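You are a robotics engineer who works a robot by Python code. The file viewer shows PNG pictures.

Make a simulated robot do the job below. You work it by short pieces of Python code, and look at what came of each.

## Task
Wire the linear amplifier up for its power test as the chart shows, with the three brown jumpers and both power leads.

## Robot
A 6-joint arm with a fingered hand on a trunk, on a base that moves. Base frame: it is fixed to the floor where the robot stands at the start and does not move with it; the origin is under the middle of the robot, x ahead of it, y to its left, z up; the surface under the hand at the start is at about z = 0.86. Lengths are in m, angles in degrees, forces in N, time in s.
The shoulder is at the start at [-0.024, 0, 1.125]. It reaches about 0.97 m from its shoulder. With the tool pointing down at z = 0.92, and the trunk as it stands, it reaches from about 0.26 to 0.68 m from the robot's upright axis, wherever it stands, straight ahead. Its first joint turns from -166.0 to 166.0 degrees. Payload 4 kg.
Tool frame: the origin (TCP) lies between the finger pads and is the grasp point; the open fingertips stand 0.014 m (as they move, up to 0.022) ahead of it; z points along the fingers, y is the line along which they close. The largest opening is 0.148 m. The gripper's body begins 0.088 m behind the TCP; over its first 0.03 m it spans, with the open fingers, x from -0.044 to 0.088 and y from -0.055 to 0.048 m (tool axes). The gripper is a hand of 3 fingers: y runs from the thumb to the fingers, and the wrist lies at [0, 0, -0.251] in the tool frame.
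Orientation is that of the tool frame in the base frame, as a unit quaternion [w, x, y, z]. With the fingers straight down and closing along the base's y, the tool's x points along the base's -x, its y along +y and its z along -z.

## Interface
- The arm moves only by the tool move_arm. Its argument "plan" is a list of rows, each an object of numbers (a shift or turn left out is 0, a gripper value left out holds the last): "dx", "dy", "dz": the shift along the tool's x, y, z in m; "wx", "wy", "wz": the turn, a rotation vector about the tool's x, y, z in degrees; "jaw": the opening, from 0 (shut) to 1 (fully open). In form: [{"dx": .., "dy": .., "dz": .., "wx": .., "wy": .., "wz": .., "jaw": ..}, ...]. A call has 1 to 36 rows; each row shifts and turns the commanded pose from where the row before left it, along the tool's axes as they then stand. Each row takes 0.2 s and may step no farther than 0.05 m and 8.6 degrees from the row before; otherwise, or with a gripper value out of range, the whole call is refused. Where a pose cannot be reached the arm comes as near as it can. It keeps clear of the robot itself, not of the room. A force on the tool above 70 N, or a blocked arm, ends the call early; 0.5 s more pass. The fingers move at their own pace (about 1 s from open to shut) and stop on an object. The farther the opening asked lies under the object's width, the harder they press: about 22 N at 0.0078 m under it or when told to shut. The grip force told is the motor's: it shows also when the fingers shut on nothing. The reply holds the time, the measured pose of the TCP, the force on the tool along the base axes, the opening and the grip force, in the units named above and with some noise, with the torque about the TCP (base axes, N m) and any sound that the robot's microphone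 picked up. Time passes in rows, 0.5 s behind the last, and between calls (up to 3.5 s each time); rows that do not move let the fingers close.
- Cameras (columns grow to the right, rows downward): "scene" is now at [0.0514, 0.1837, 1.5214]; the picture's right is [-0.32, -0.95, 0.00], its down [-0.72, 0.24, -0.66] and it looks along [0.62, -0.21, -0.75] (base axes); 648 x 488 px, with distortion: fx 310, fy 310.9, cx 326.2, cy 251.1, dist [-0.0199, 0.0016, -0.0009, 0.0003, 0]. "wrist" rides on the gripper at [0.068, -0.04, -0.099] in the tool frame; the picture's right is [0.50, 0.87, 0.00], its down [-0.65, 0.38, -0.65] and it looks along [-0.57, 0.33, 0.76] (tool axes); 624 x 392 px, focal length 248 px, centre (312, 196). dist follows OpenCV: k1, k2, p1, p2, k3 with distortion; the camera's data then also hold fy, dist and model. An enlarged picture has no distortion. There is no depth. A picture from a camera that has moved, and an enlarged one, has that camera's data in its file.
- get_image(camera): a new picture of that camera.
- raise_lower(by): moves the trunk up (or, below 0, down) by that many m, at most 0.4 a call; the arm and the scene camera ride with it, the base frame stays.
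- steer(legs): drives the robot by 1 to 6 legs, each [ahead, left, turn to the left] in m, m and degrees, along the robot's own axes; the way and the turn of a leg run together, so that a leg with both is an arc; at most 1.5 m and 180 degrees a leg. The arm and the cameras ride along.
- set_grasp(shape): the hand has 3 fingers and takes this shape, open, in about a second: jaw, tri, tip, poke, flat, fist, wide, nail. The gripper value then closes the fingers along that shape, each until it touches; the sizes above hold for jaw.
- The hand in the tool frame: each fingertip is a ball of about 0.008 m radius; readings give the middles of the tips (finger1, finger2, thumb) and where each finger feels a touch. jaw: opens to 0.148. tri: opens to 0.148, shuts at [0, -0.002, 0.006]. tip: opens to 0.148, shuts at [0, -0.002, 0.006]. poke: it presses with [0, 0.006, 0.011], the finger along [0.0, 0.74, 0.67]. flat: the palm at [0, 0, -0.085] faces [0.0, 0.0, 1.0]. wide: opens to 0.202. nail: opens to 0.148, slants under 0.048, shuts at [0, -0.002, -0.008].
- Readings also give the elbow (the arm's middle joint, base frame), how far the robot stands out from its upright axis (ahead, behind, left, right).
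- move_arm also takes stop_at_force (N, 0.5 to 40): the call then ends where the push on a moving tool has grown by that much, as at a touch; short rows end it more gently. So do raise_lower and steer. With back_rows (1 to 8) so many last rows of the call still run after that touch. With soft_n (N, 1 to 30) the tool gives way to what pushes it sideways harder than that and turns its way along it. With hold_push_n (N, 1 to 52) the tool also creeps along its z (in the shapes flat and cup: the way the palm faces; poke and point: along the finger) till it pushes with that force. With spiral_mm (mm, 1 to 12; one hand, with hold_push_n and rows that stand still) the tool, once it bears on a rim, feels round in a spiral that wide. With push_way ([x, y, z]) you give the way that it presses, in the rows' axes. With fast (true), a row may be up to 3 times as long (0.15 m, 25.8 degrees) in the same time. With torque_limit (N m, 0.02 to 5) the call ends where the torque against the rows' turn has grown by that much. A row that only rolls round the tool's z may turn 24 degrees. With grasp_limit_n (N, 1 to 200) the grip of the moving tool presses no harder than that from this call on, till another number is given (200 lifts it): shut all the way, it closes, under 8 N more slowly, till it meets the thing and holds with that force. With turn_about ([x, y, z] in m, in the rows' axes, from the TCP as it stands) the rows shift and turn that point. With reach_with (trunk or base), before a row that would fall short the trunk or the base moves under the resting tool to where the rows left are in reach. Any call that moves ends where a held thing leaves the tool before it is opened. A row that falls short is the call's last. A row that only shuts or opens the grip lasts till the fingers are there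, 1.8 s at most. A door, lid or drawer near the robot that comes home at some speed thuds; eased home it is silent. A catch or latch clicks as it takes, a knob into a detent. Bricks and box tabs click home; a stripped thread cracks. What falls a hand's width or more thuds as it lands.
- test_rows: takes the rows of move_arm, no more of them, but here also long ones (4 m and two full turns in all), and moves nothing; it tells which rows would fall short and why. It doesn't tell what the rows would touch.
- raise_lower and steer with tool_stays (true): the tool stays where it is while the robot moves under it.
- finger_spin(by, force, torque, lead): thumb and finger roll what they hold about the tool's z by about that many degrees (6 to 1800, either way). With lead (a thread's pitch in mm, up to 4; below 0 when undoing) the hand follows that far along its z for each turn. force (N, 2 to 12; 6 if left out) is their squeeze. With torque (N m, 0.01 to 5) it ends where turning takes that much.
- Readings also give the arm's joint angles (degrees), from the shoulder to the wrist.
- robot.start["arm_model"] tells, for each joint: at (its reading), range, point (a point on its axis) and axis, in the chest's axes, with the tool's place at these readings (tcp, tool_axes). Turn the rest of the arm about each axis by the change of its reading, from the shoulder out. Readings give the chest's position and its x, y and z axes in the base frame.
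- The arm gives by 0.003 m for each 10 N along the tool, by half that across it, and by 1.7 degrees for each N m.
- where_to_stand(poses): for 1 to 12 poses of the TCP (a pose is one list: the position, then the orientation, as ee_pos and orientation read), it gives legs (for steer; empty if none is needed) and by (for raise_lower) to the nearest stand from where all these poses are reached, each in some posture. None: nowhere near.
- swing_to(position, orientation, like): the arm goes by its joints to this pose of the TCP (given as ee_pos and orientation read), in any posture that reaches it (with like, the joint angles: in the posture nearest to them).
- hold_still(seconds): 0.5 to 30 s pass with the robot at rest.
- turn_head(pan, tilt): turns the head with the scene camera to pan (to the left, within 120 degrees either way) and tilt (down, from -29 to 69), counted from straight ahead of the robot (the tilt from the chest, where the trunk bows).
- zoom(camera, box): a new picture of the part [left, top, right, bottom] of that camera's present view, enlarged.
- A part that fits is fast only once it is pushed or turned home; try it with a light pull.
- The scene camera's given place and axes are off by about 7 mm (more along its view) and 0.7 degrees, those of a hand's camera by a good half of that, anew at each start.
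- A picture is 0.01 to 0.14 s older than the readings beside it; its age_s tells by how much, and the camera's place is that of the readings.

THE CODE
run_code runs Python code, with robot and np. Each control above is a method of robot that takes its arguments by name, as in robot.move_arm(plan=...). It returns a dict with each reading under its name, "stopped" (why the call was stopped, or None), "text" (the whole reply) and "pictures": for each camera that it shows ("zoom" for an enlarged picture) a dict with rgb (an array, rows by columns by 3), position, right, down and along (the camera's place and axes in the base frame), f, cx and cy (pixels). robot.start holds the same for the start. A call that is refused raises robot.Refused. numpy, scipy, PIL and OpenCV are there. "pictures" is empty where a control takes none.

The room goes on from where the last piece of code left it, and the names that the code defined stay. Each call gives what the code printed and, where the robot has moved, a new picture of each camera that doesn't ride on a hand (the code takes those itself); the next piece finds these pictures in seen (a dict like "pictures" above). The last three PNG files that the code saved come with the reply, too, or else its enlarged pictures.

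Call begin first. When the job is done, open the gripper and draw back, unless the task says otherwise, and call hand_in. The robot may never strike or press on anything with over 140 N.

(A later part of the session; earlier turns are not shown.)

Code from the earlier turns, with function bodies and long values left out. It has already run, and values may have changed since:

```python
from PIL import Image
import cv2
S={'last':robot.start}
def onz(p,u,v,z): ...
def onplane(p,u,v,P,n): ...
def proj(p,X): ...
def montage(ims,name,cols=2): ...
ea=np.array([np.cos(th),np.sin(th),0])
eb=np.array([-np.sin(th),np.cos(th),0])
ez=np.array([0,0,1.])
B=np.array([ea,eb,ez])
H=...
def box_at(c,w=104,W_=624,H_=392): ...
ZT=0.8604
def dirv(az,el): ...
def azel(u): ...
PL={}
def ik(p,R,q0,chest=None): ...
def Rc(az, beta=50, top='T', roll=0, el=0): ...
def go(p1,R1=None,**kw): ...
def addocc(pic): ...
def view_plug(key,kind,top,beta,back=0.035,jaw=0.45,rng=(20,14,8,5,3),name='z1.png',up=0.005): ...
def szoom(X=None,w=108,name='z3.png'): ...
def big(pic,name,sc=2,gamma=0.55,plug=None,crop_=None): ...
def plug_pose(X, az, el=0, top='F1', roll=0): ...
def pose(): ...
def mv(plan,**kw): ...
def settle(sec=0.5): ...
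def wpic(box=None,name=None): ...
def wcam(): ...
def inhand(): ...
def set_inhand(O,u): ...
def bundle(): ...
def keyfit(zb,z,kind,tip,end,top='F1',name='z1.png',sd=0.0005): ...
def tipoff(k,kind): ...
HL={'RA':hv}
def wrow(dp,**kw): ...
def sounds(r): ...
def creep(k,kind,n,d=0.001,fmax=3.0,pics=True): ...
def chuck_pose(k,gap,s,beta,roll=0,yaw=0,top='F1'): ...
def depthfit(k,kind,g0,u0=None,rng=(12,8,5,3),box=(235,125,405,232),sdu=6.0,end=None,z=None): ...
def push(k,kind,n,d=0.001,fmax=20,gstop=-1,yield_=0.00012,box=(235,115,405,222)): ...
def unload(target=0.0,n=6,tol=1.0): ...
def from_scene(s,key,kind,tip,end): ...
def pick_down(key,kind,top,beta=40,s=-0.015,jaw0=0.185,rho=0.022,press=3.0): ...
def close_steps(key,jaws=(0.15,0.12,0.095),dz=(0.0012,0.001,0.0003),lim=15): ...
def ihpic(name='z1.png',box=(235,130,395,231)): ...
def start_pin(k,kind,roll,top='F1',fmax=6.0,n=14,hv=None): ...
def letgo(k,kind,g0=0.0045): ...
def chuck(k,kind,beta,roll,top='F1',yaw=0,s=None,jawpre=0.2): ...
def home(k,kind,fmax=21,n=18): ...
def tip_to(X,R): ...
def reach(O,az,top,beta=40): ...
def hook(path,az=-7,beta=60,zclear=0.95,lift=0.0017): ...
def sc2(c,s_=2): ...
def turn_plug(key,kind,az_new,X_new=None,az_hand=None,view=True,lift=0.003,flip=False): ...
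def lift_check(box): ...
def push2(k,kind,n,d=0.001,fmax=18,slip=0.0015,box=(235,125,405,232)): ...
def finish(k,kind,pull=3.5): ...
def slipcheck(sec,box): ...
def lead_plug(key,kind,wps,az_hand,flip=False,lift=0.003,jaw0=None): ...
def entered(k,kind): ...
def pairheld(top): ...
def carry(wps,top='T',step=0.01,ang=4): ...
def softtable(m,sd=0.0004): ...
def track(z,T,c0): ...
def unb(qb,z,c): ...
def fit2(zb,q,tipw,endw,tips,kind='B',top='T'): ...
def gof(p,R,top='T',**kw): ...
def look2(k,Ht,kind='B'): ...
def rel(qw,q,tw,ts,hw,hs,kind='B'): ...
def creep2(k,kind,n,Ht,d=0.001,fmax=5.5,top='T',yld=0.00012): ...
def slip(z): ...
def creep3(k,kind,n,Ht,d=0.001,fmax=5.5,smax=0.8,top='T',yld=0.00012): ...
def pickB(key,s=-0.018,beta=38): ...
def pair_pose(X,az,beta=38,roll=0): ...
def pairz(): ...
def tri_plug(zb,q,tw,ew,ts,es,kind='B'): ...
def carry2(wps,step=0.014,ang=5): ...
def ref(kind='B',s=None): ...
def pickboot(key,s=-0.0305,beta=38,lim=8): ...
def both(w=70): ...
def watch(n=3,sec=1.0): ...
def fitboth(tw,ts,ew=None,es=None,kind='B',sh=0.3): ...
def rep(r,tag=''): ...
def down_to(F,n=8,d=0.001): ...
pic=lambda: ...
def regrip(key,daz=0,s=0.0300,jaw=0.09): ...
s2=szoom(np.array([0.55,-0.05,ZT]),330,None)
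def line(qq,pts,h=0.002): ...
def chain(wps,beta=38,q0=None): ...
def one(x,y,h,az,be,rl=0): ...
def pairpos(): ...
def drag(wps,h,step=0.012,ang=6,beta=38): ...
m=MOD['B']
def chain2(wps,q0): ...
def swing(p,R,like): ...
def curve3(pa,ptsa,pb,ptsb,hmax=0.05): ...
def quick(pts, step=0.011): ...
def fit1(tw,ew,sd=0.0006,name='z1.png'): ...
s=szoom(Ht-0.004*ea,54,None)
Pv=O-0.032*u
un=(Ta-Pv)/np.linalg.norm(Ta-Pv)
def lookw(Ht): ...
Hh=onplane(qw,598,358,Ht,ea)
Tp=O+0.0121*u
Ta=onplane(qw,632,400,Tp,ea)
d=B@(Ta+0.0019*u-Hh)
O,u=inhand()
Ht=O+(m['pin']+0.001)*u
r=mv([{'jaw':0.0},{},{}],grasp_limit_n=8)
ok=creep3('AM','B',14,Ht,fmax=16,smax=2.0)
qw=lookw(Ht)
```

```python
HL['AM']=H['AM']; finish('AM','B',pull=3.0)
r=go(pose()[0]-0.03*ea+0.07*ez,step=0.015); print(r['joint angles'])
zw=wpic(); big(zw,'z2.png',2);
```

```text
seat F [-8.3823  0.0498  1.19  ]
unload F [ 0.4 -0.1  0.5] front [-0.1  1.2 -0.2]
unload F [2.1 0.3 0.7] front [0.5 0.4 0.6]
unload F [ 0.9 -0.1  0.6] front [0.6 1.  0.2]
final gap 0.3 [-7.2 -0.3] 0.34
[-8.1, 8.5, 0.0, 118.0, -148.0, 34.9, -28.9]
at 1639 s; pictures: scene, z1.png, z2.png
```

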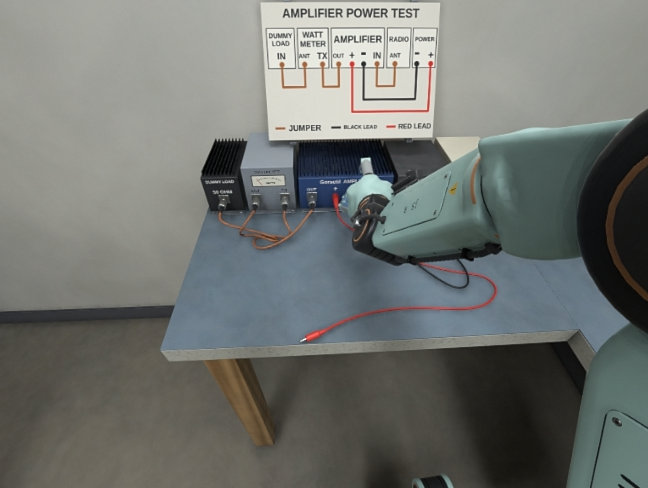

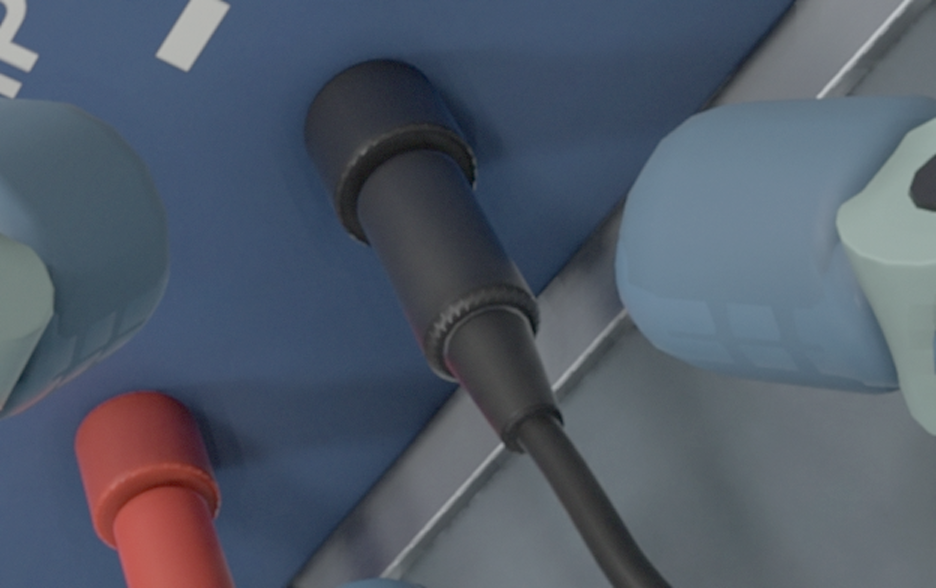

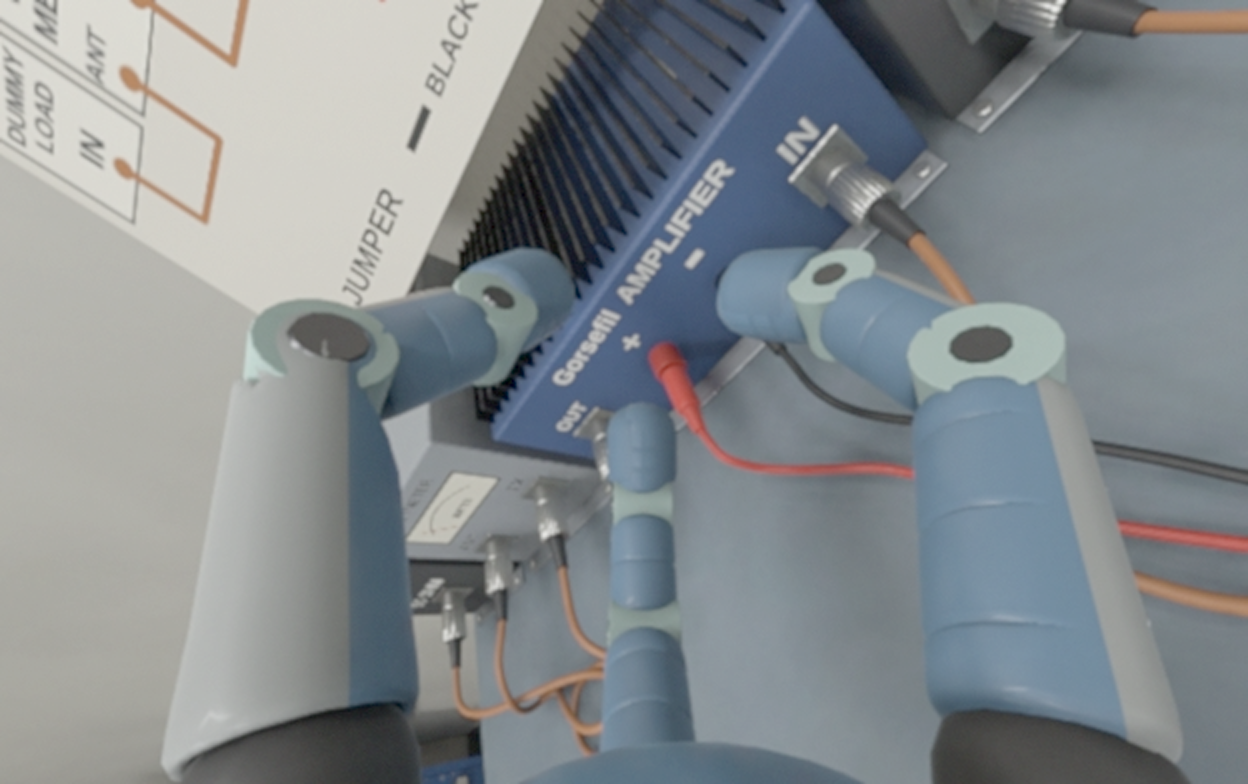

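```python
p,R=pair_pose([0.50,0.01,ZT+0.16],-17,36); r=go(p,R,step=0.025,jaw=0.4); print(r['joint angles'])
p,R=pair_pose([0.48,-0.01,ZT+0.16],30,36); qq,e=ik(p,R,np.array([15.1, -12.0, 0.0, 128.8, -94.0, -29.3, -105.2])); print(qq,e)
swing(p,R,qq)
r=go([0.44,-0.36,1.08],Rc(60,38,'T'),step=0.035); print(r['joint angles'])
s=szoom(np.array([0.37,0.16,ZT]),90,None); q=big(s,'z3.png',2)
s2=szoom(np.array([0.52,-0.08,ZT]),330,None); q2=big(s2,'z2.png',2)
```

```text
[-13.7, -11.9, 0.0, 125.1, -82.0, 26.1, -82.3]
[  21.4367   -9.6794    0.      123.1208 -102.755   -43.5487 -104.7424] 1.2847044610330757e-07
[21.5, -9.7, 0.0, 123.1, -102.4, -43.5, -105.1] None [ 0.0007 -0.0007  0.001 ]
PATH BAD min [  28.   -7.   40. -122. -114. -114.    0.] max [  60.   42.  120. -105.  -52. -107.    0.] end [  60.   42.   40. -121. -114. -107.    0.]
Traceback (most recent call last):
  File "code224", line 4, in <module>
    r=go([0.44,-0.36,1.08],Rc(60,38,'T'),step=0.035); print(r['joint angles'])
  File "code26", line 13, in go
    assert check_path(p1,R1,show=False)
           ~~~~~~~~~~^^^^^^^^^^^^^^^^^^
AssertionError
at 1643 s; pictures: scene
```

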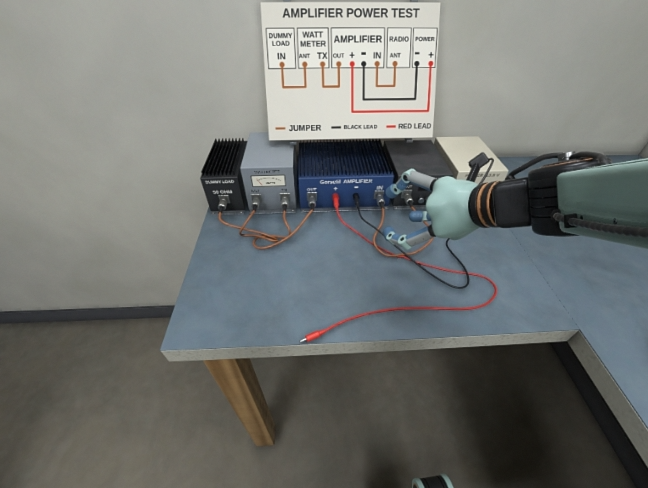

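```python
r=go([0.46,-0.14,1.06],Rc(80,38,'T'),step=0.035); print(r['joint angles'])
s=szoom(np.array([0.37,0.16,ZT]),90,None); q=big(s,'z3.png',2)
s2=szoom(np.array([0.52,-0.08,ZT]),330,None); q2=big(s2,'z2.png',2)
zw=wpic(); qw=big(zw,'z1.png',2)
```

```text
[39.9, 21.4, 0.0, 74.0, -128.4, -104.3, -121.6]
at 1645 s; pictures: scene, z3.png, z2.png, z1.png
```

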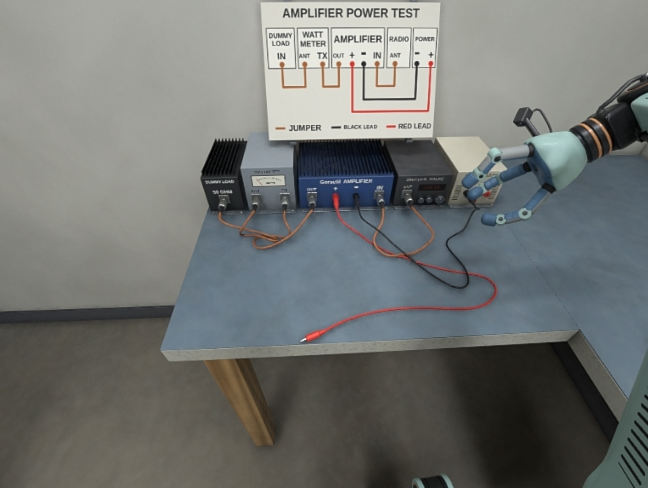

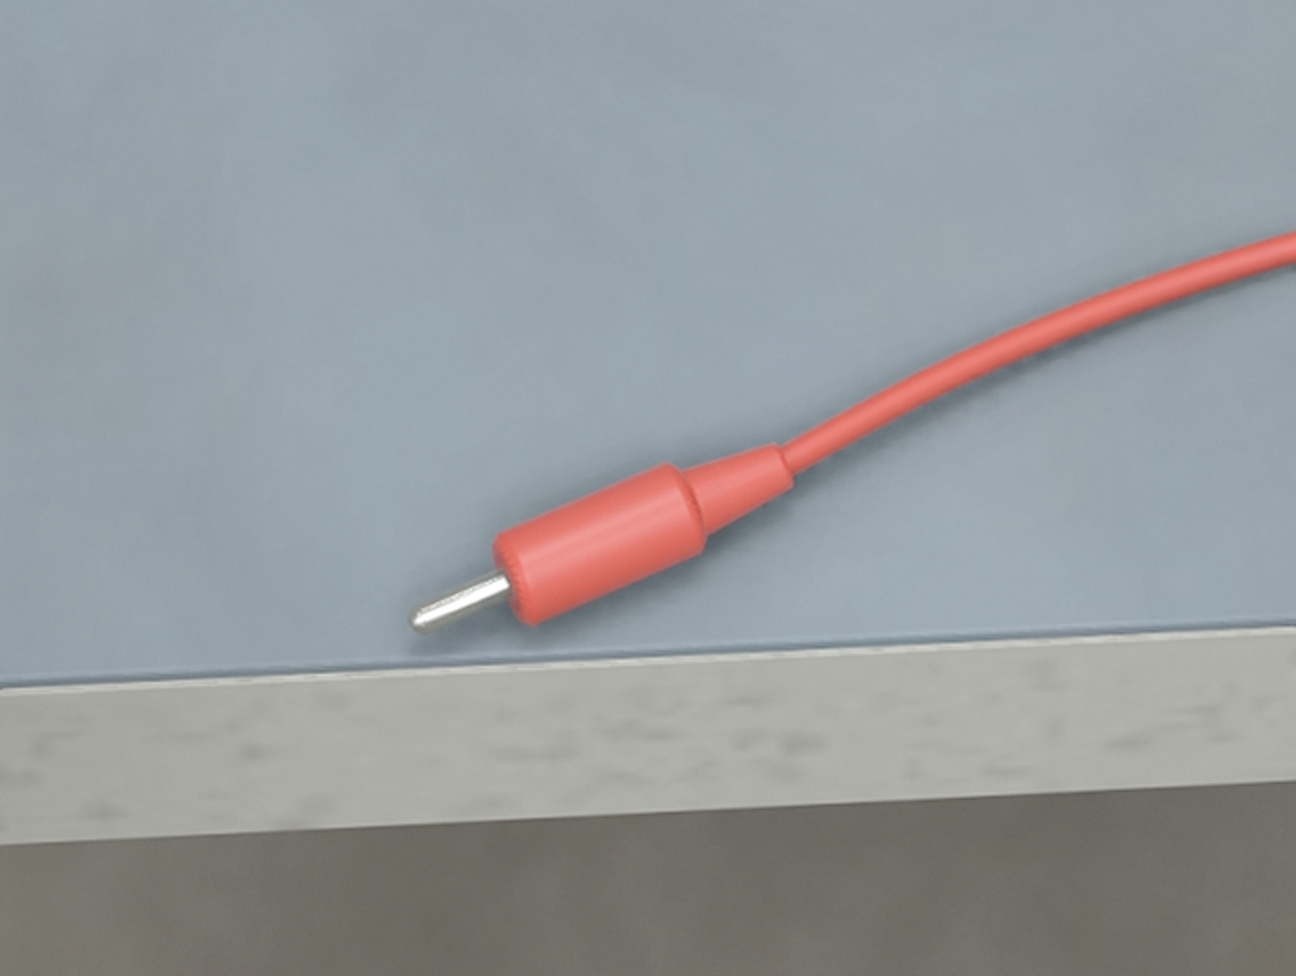

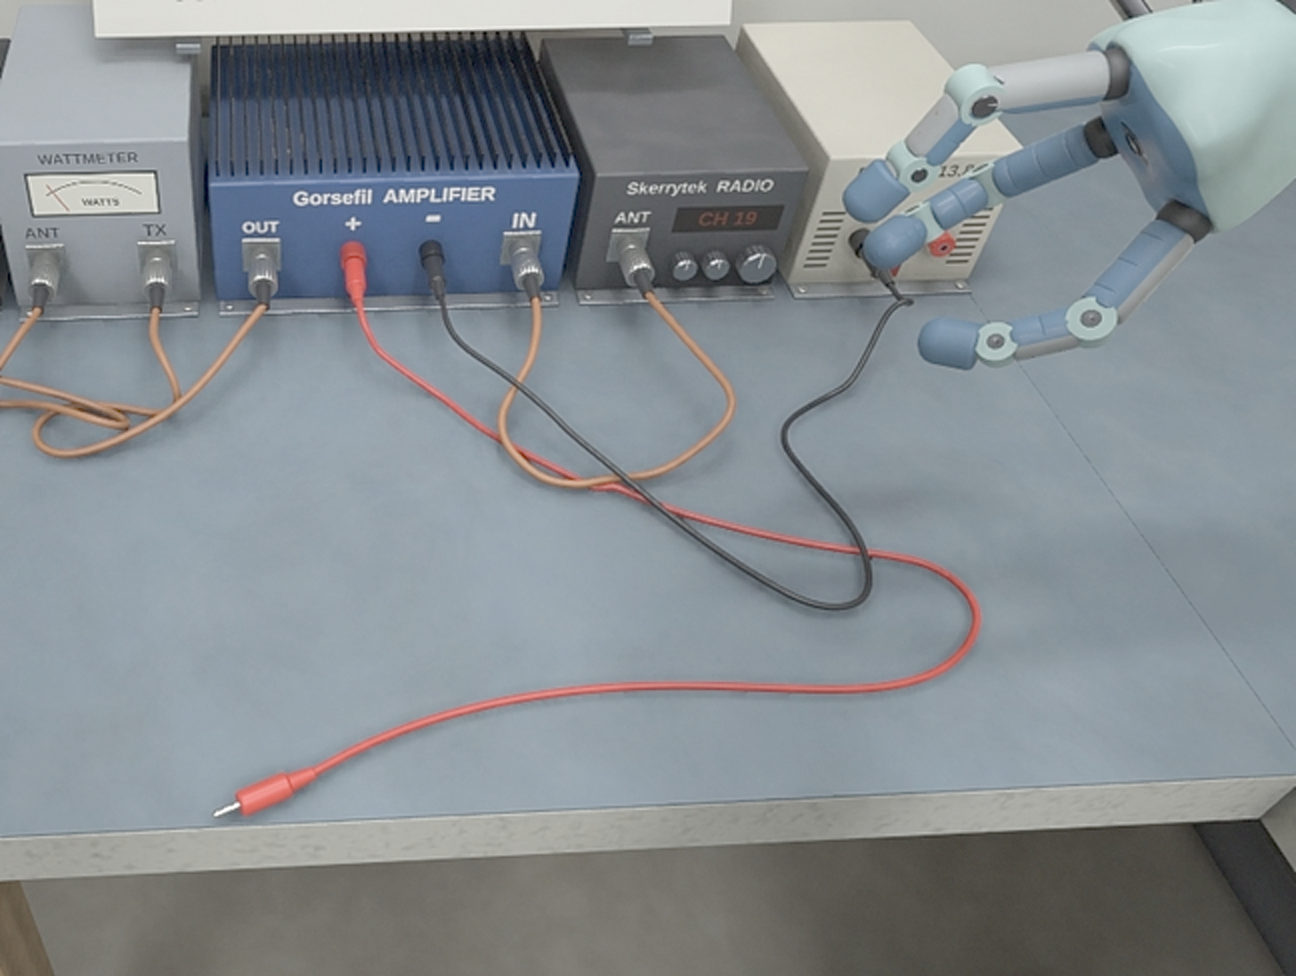

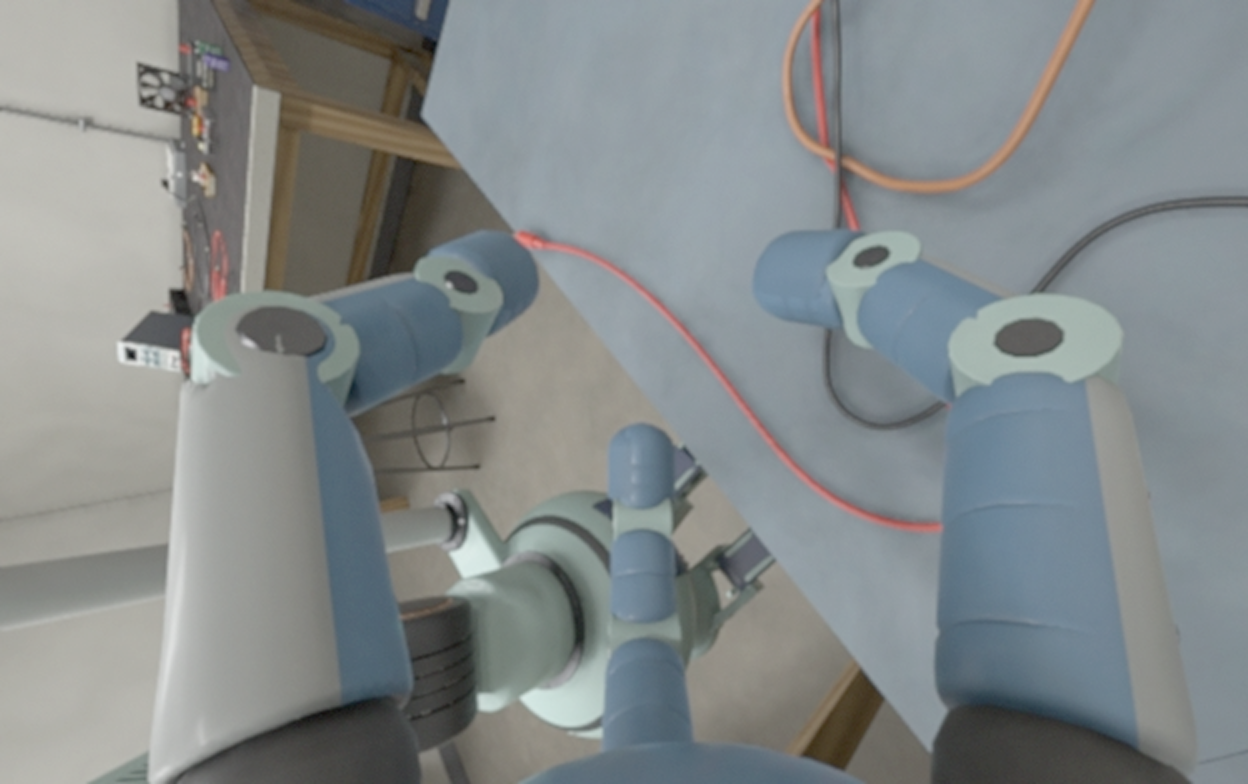

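```python
from_scene(s,'Rb','B',unb(q,s,(417,622)),unb(q,s,(786,465)))
p,R=pair_pose([0.47,-0.10,ZT+0.075],20,42); r=go(p,R,step=0.03,jaw=0.8); r=settle(); print(r['joint angles'])
zw=wpic([150,0,560,257]); qw=big(zw,'z1.png',2)
p,R=pair_pose([0.46,-0.03,ZT+0.075],20,42); r=go(p,R,step=0.03); r=settle()
zw2=wpic([150,0,560,257]); qw2=big(zw2,'z2.png',2)
```

```text
Rb [0.3568 0.1797 0.867 ] [107.    3.5] 0.0505 0.16
[29.4, -1.4, 0.0, 126.5, -97.0, -39.2, -113.9]
at 1649 s; pictures: scene, z1.png, z2.png
```

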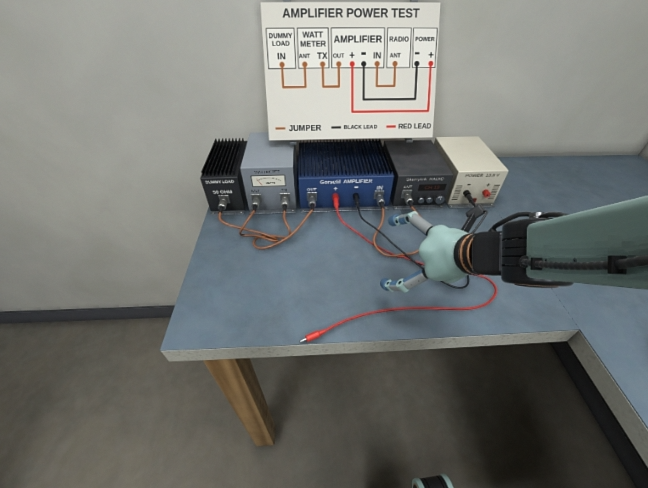

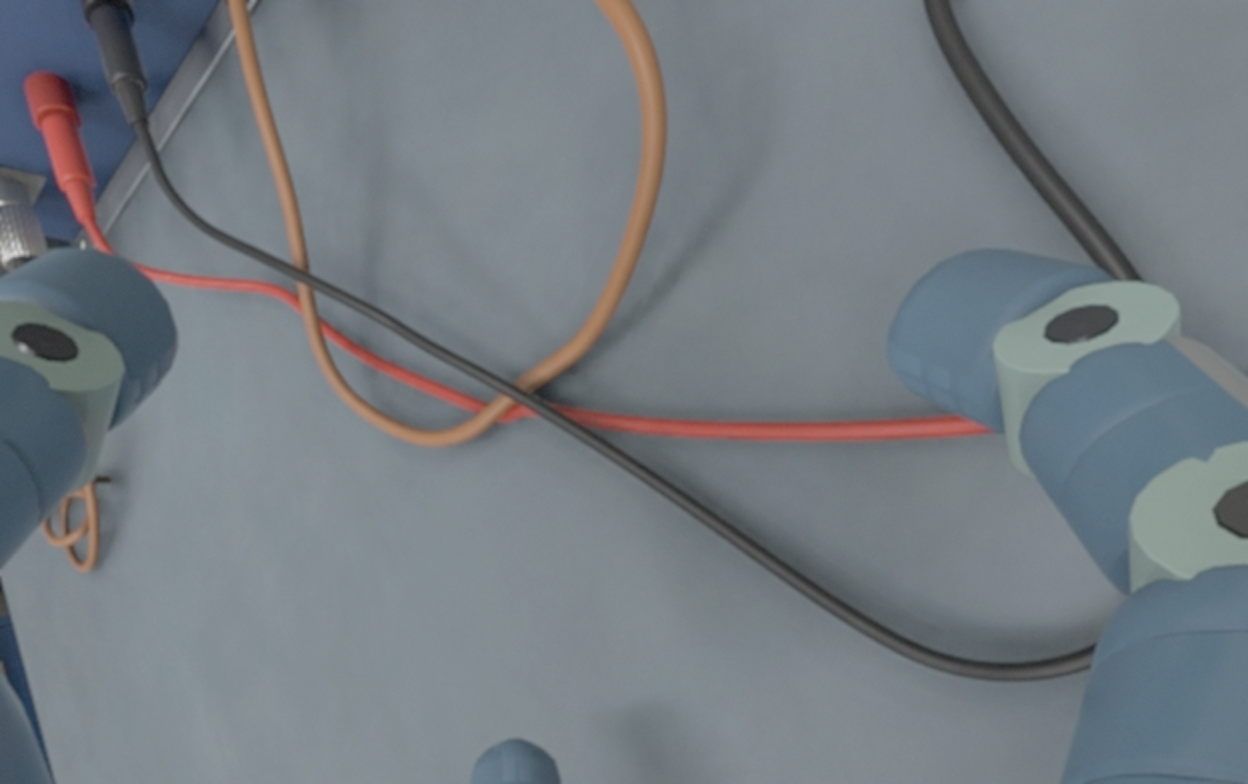

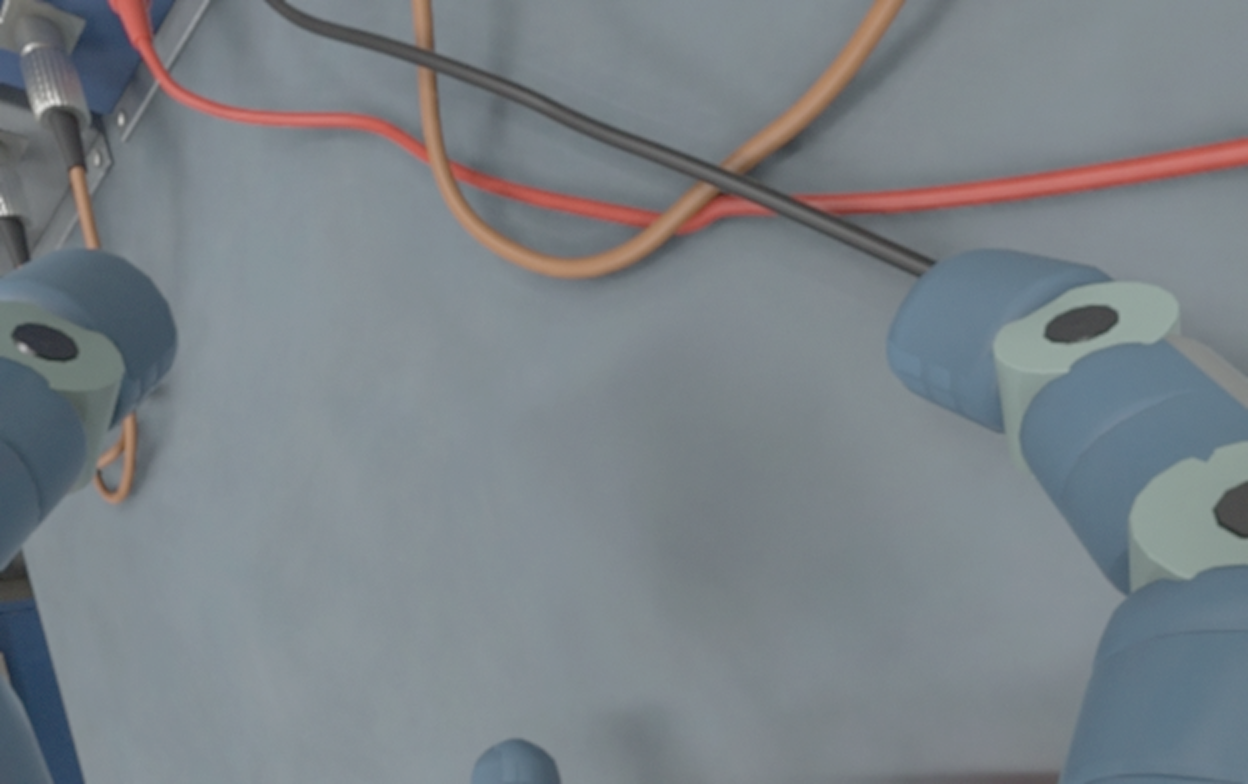

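```python
print('jumper'); curve3(qw2,[(430,110),(455,200),(510,252),(575,267),(630,252),(680,215),(740,163),(800,115),(850,62),(885,10)],qw,[(290,200),(302,270),(315,330),(340,385),(385,423),(430,437),(470,430),(505,402),(540,374),(580,345),(612,295),(640,220),(654,140),(648,70),(620,10)])
print('black'); curve3(qw2,[(430,60),(520,95),(620,140),(720,178),(800,212),(860,240),(920,266)],qw,[(230,240),(300,276),(380,317),(450,358),(520,396),(600,445),(700,513),(800,583),(880,633),(950,665),(1010,671),(1090,657)])
print('black on bench',[np.round(onz(qw,a,b,ZT+0.002)[:2],3).tolist() for a,b in [(700,513),(800,583),(880,633),(950,665),(1010,671),(1090,657),(1125,265),(1060,190),(1000,120),(955,55),(935,5)]])
print('red on bench',[np.round(onz(qw,a,b,ZT+0.002)[:2],3).tolist() for a,b in [(400,375),(470,403),(515,412),(600,420),(700,430),(850,431),(980,425)]])
print('black scene',line(q2,[(700,535),(760,578),(810,602),(850,603),(868,575),(855,530),(815,485),(785,440),(800,412),(845,385),(870,345)]))
print('red scene',line(q2,[(700,517),(780,537),(868,553),(930,565),(970,595),(975,635),(940,670),(880,687),(750,686),(600,688),(480,706),(380,738),(320,770)]))
```

```text
jumper
(430, 110) [ 0.5862 -0.011 ] h 19.7 miss 0.1
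(455, 200) [ 0.5678 -0.0025] h 12.3 miss 0.1
(510, 252) [ 0.5473 -0.0089] h 7.6 miss 0.3
(575, 267) [ 0.5324 -0.0231] h 5.4 miss 0.1
(630, 252) [ 0.5259 -0.0375] h 4.6 miss 0.2
(680, 215) [ 0.5239 -0.0524] h 6.9 miss 0.0
(740, 163) [ 0.5227 -0.0687] h 9.7 miss 0.0
(800, 115) [ 0.5223 -0.0822] h 9.9 miss 0.0
(850, 62) [ 0.5218 -0.0935] h 14.3 miss 0.0
(885, 10) [ 0.5259 -0.1014] h 12.9 miss 0.1
black
(430, 60) [ 0.5863 -0.0223] h 29.6 miss 0.1
(520, 95) [ 0.5653 -0.0366] h 23.1 miss 0.1
(620, 140) [ 0.5426 -0.0505] h 16.1 miss 0.2
(720, 178) [ 0.5219 -0.0645] h 11.8 miss 0.2
(800, 212) [ 0.506  -0.0745] h 9.1 miss 0.2
(860, 240) [ 0.4946 -0.0812] h 6.8 miss 0.1
(920, 266) [ 0.4835 -0.088 ] h 6.3 miss 0.4
black on bench [[0.471, -0.094], [0.446, -0.109], [0.43, -0.12], [0.419, -0.13], [0.415, -0.139], [0.414, -0.152], [0.476, -0.182], [0.493, -0.179], [0.51, -0.177], [0.525, -0.176], [0.535, -0.177]]
red on bench [[0.556, -0.02], [0.533, -0.042], [0.522, -0.055], [0.505, -0.079], [0.489, -0.103], [0.472, -0.132], [0.461, -0.153]]
black scene [[0.478, -0.097], [0.443, -0.116], [0.422, -0.136], [0.418, -0.156], [0.434, -0.176], [0.466, -0.185], [0.503, -0.179], [0.541, -0.179], [0.563, -0.199], [0.581, -0.239], [0.615, -0.275]]
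red scene [[0.491, -0.102], [0.468, -0.141], [0.449, -0.184], [0.435, -0.213], [0.412, -0.223], [0.387, -0.211], [0.37, -0.181], [0.366, -0.145], [0.378, -0.081], [0.39, -0.006], [0.391, 0.056], [0.382, 0.109], [0.37, 0.141]]
at 1649 s; pictures: none, as the robot has not moved
```

```python
chain([(0.42,0.08,0.09,80,0),(0.366,0.15,0.01,107,0),(0.39,0.155,0.01,92,0),(0.435,0.145,0.01,65,0),(0.47,0.10,0.01,36,0),(0.485,0.05,0.01,20,0),(0.485,0.012,0.01,12,0)])
p,R=pair_pose([0.40,0.10,ZT+0.09],95,38); r=go(p,R,step=0.03,jaw=0.4)
z=view_plug('Rb','B','T',38,up=0.008,jaw=0.4,rng=(16,12,8,5,3),name='z2.png')
```

```text
(0.42, 0.08, 80) [  17.    6.    0.  114. -121.  -72. -129.] 0.0
(0.366, 0.15, 107) [   5.   17.    0.  112. -129.  -74. -143.] 0.0
(0.39, 0.155, 92) [   6.   14.    0.  118. -119.  -65. -140.] 0.0
(0.435, 0.145, 65) [   6.    9.    0.  127.  -97.  -50. -138.] 0.0
(0.47, 0.1, 36) [   3.    4.    0.  135.  -64.  -34. -146.] 0.0
(0.485, 0.05, 20) [   3.    3.    0.  137.  -42.  -28. -156.] 0.0
(0.485, 0.012, 12) [   5.    3.    0.  138.  -33.  -27. -160.] 0.0
Rb [0.3567 0.1788 0.866 ] [106.441   -2.0183] 0.36 [7.0, 13.5, 0.0, 110.0, -131.4, -78.2, -139.7]
at 1654 s; pictures: scene, z2.png
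```

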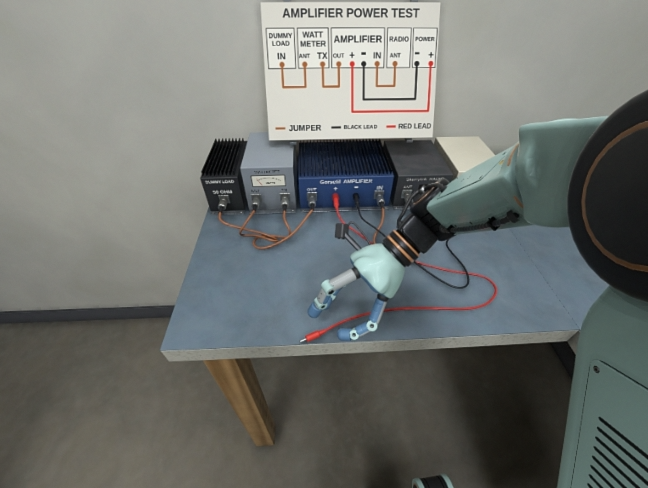

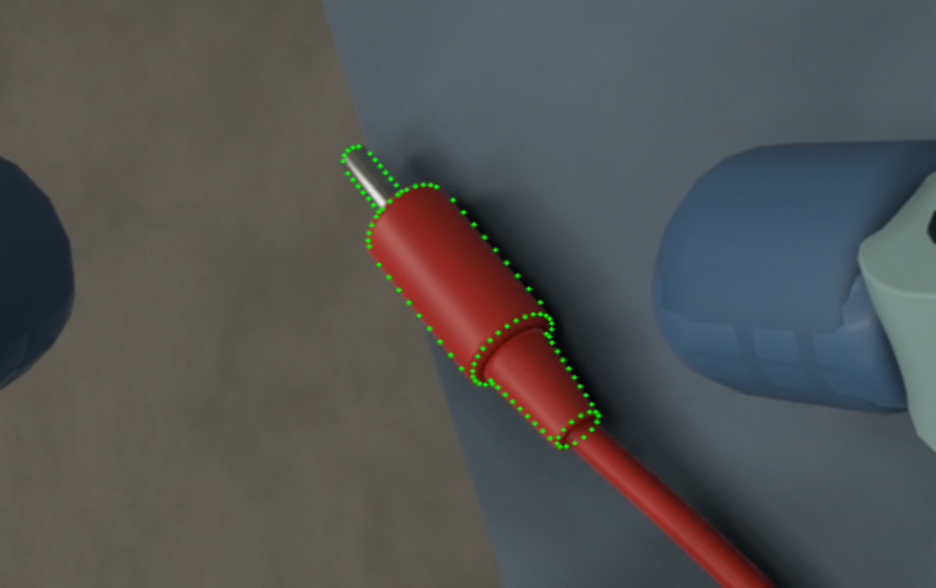

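```python
O,u=PL['Rb']; PL['Rb']=(O+0.0004*np.cross(u,ez),u)
pickboot('Rb',s=-0.0315,lim=8); rep(S['last']); im0=pic()
if pairheld('T'):
    r=mv([wrow([0.001,0,0.002]),wrow([0.002,0,0.0025])]); hd=pairpos()[2]; print(hd-ZT)
    ok=drag([(0.392,0.155,96),(0.435,0.148,68)],hd)
montage([im0,pic()],'m1.png')
```

```text
w 0.0218 g 0.0 ['mean force: [0.08, 0.86, 5.22]', 'touch: [[0.0186, 0.0168, 0.0116], [-0.0198, 0.0162, 0.0116], -]']
[[-31.8, -15.8, 2.5], [-31.6, 16.4, 1.8], [-16.1, 0.3, 24.8]]
w 0.0151 g 0.1 ['mean force: [0.29, -0.34, 3.94]', 'touch: [[0.0158, 0.0146, 0.0114], [-0.0163, 0.0146, 0.012], -]']
[[-31.9, -11.7, 1.4], [-31.3, 13.2, 2.3], [-18.1, 0.5, 20.7]]
w 0.0118 g 0.0 ['mean force: [-0.13, -0.09, 4.3]', 'touch: [[0.0139, 0.0133, 0.011], [-0.014, 0.0126, 0.0115], -]']
[[-30.5, -10.1, 3.5], [-31.0, 11.6, 2.9], [-18.8, 1.2, 18.2]]
w 0.0078 g 0.1 ['mean force: [0.01, -0.03, 4.87]', 'touch: [[0.0103, 0.0097, 0.0105], [-0.011, 0.0104, 0.0094], -]']
[[-30.4, -8.5, 2.0], [-29.3, 11.4, 2.4], [-19.7, 0.7, 16.6]]
w 0.0073 g 4.8 ['mean force: [0.15, -1.26, 3.07]', 'touch: [[0.0043, 0.0036, 0.0058], [-0.0043, 0.0037, 0.007], [0.0004, -0.0025, 0.0081]]']
[[-29.8, -9.3, 2.6], [-29.5, 8.9, 1.5], [-24.2, 1.1, 12.4]]
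w 0.0073 g 4.4 ['mean force: [0.67, -0.42, 5.2]', 'touch: [[0.0045, 0.0041, 0.0068], [-0.0042, 0.0042, 0.0069], [-0.0002, -0.0048, 0.0078]]']
[[-29.5, -9.2, 2.4], [-29.1, 9.0, 1.3], [-23.9, 1.2, 12.2]]
4.4 0.0073 [[0.0094, 0.0029, 0.0048], [-0.0088, 0.0036, 0.0057], [-0.001, -0.0083, 0.0036]] [[0.0045, 0.0041, 0.0068], [-0.0042, 0.0042, 0.0069], [-0.0002, -0.0048, 0.0078]]
 8.5 g 4.4 w 0.0073 F [0.67, -0.42, 5.2] [[9.4, 2.9, 4.8], [-8.8, 3.6, 5.7], [-1.0, -8.3, 3.6]] [[4.5, 4.1, 6.8], [-4.2, 4.2, 6.9], [-0.2, -4.8, 7.8]] 
0.01191846581955569
(0.392, 0.155, 96) 11.3 g 8.2 w 0.0073 F None [[9.4, 2.9, 4.8], [-8.8, 3.6, 5.7], [-0.2, -7.3, 2.9]] [[4.2, 3.1, 6.7], [-2.6, 2.5, 5.6], None] 
(0.435, 0.148, 68) 11.7 g 7.8 w 0.0073 F None [[9.4, 2.9, 4.8], [-7.6, 3.1, 4.9], [-0.2, -7.3, 2.9]] [[2.9, 2.0, 4.5], [-3.5, 2.8, 5.8], None]
at 1676 s; pictures: scene, m1.png
```

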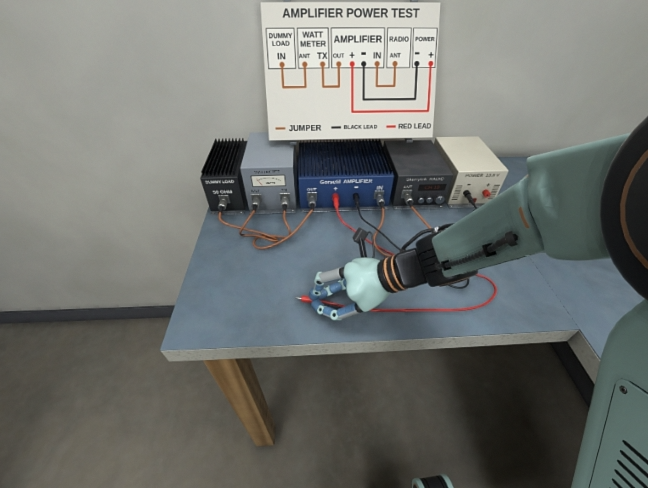

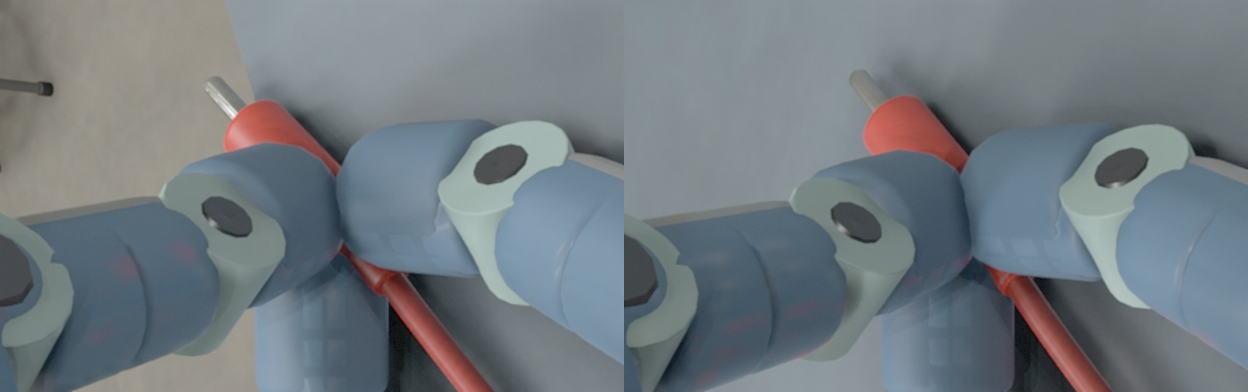

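```python
hd+=0.0015
ok=drag([(0.47,0.115,40),(0.488,0.07,22),(0.492,0.025,10)],hd); print(S['last']['joint angles'])
both(70); zw=wpic(); qw=big(zw,'z2.png',2)
```

```text
stop stopped in row 5: the held thing left the tool; the commande
lost 13.3 g 8.2 w 0.0073 F [-0.26, 0.21, 0.23] [[7.8, 3.2, 4.2], [-8.0, 3.2, 3.8], [-0.2, -7.3, 2.9]] [None, [-4.1, 3.5, 8.8], None] 
[4.3, 6.0, 0.0, 131.2, -80.6, -40.3, -139.9]
at 1681 s; pictures: scene, z1.png, z3.png, z2.png
```

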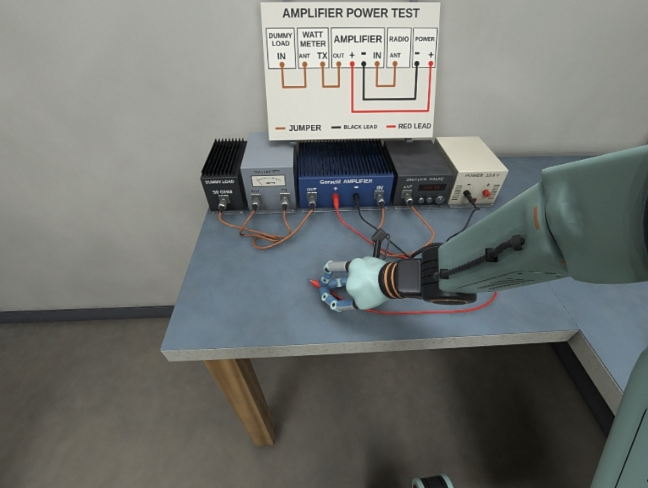

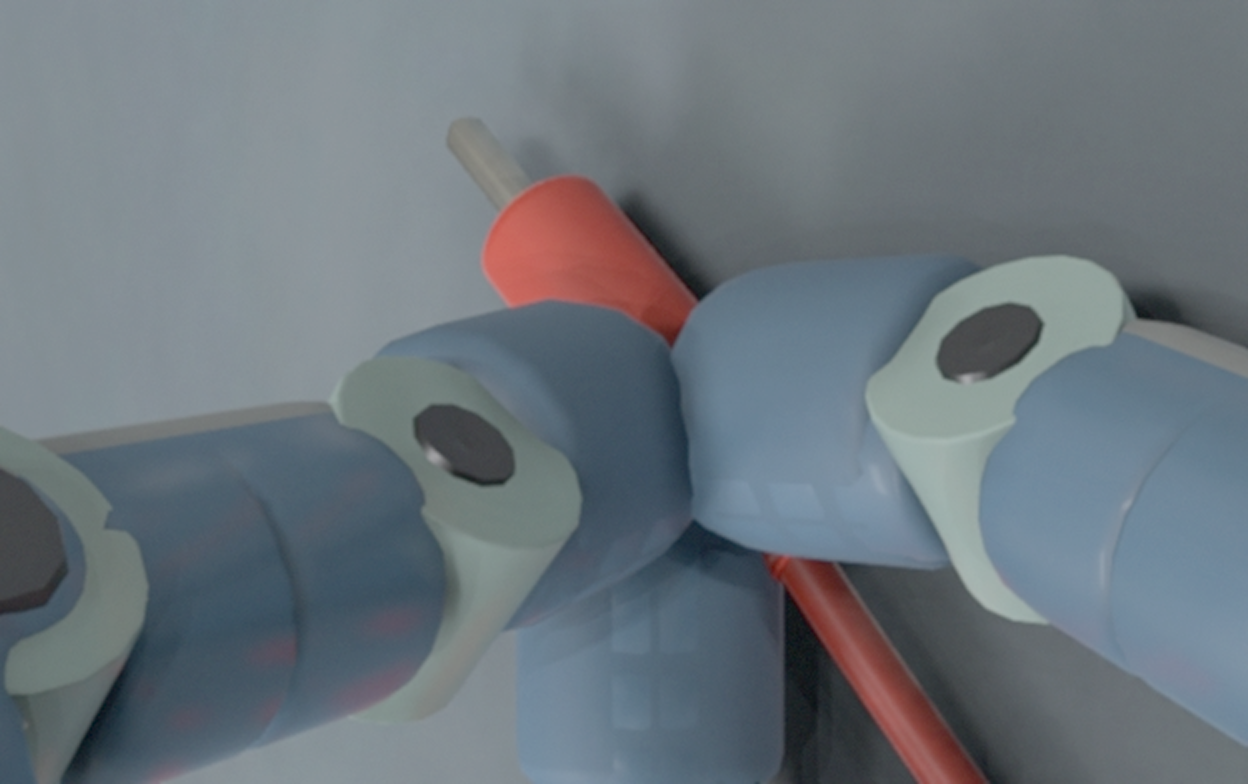

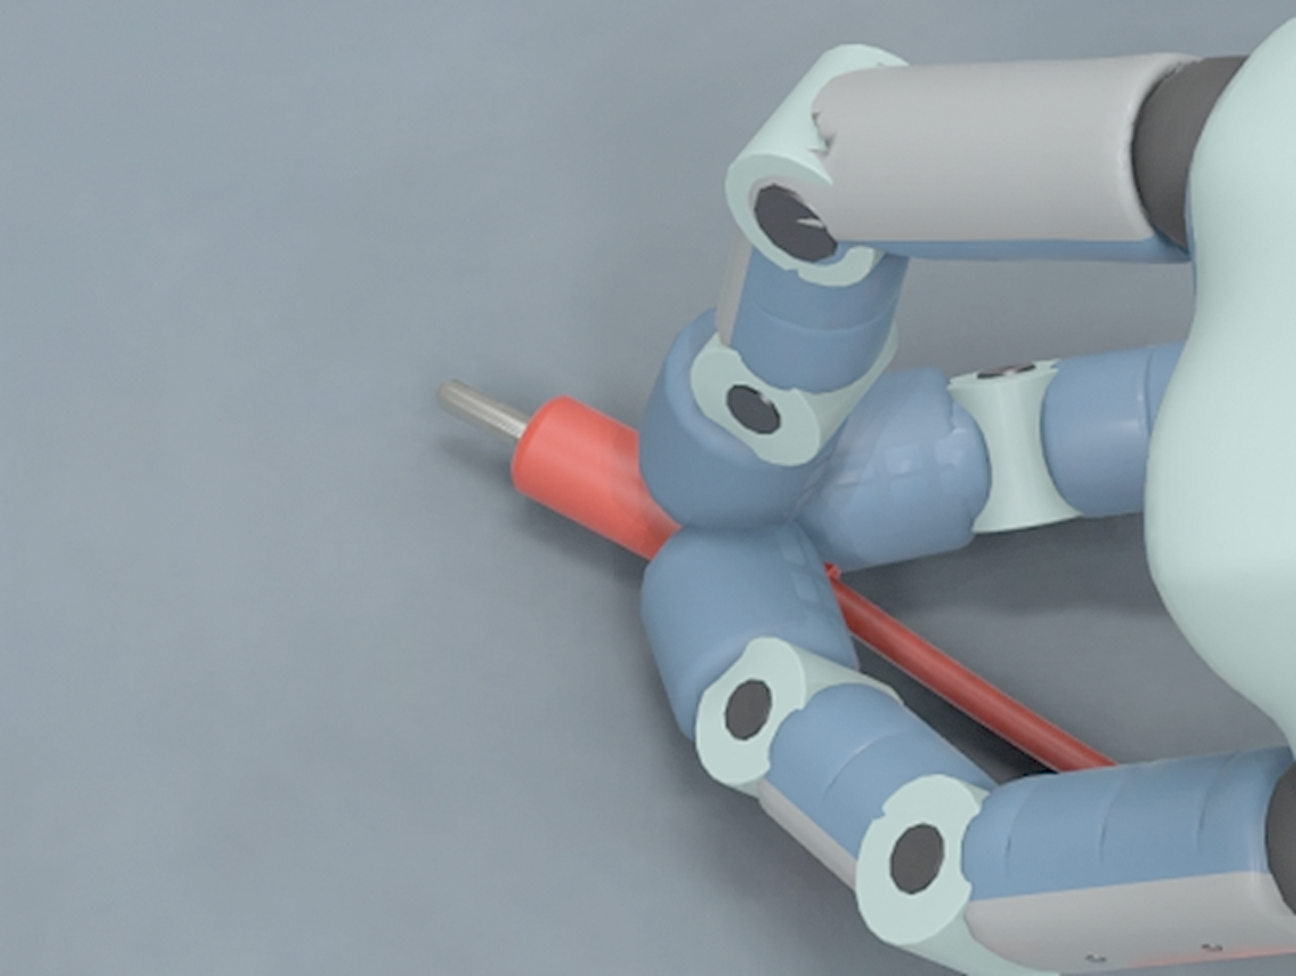

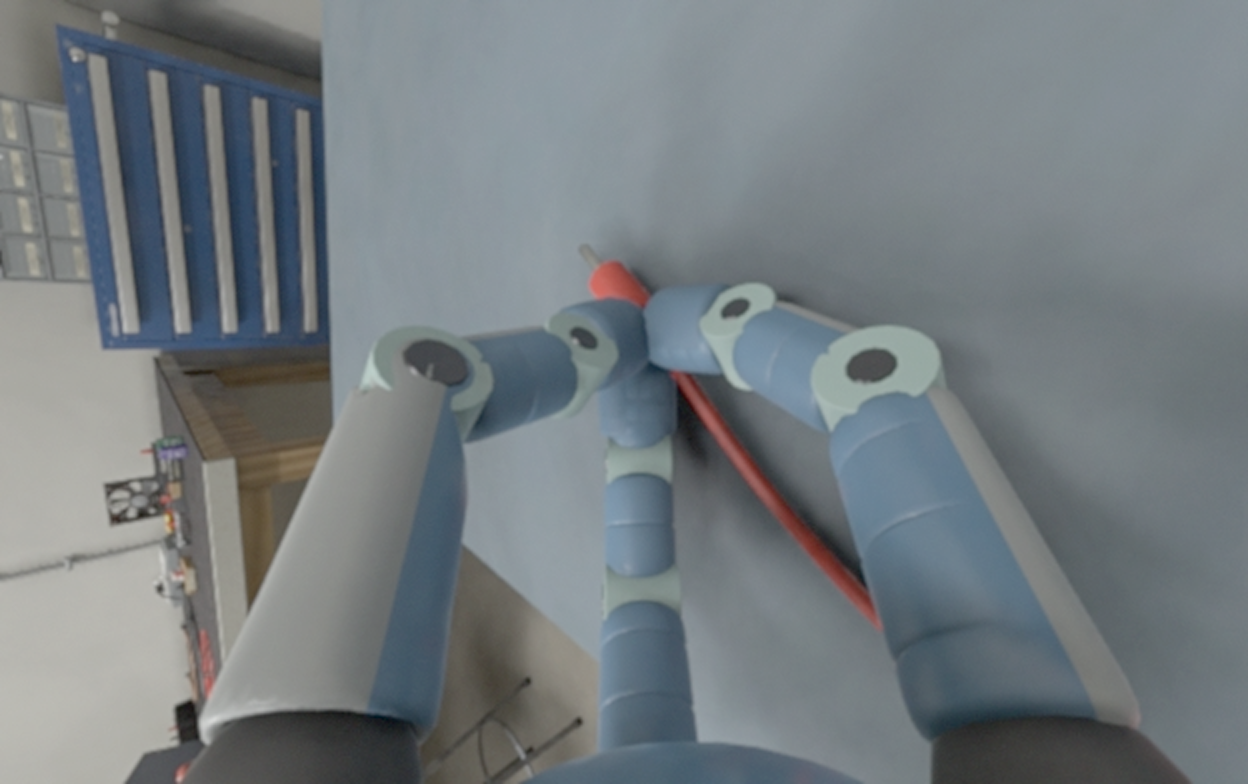

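```python
O,u=tri_plug(S['zb'],S['q'],(467,138),(805,565),(452,394),(828,578)); PL['Rb']=(O,u)
r=mv([wrow([0,0,0.002],jaw=0.12),wrow([0,0,0.006],jaw=0.2),wrow([0,0,0.01],jaw=0.3),{}],grasp_limit_n=15)
O[2]=ZT+0.0056; PL['Rb']=(O,dirv(azel(u)[0],0))
z=view_plug('Rb','B','T',38,up=0.008,jaw=0.4,rng=(20,16,12,8,5,3),name='z2.png')
```

```text
L 50.0 miss [0.3 0.3 1.  1. ] O [0.4804 0.1481 0.8683] azel [48.2  0.3] axis height at s=0,10,18,24,37: [np.float64(7.9), np.float64(7.9), np.float64(7.8), np.float64(7.8), np.float64(7.7)]
[[-32.4, -8.3, 5.4], [-32.8, 7.5, 5.7], [-27.0, -0.3, 14.5]]
Rb [0.4797 0.1485 0.8662] [49.0823  1.1033] 0.28 [5.6, 0.6, 0.0, 130.9, -88.6, -40.3, -131.0]
at 1686 s; pictures: scene, z2.png
```

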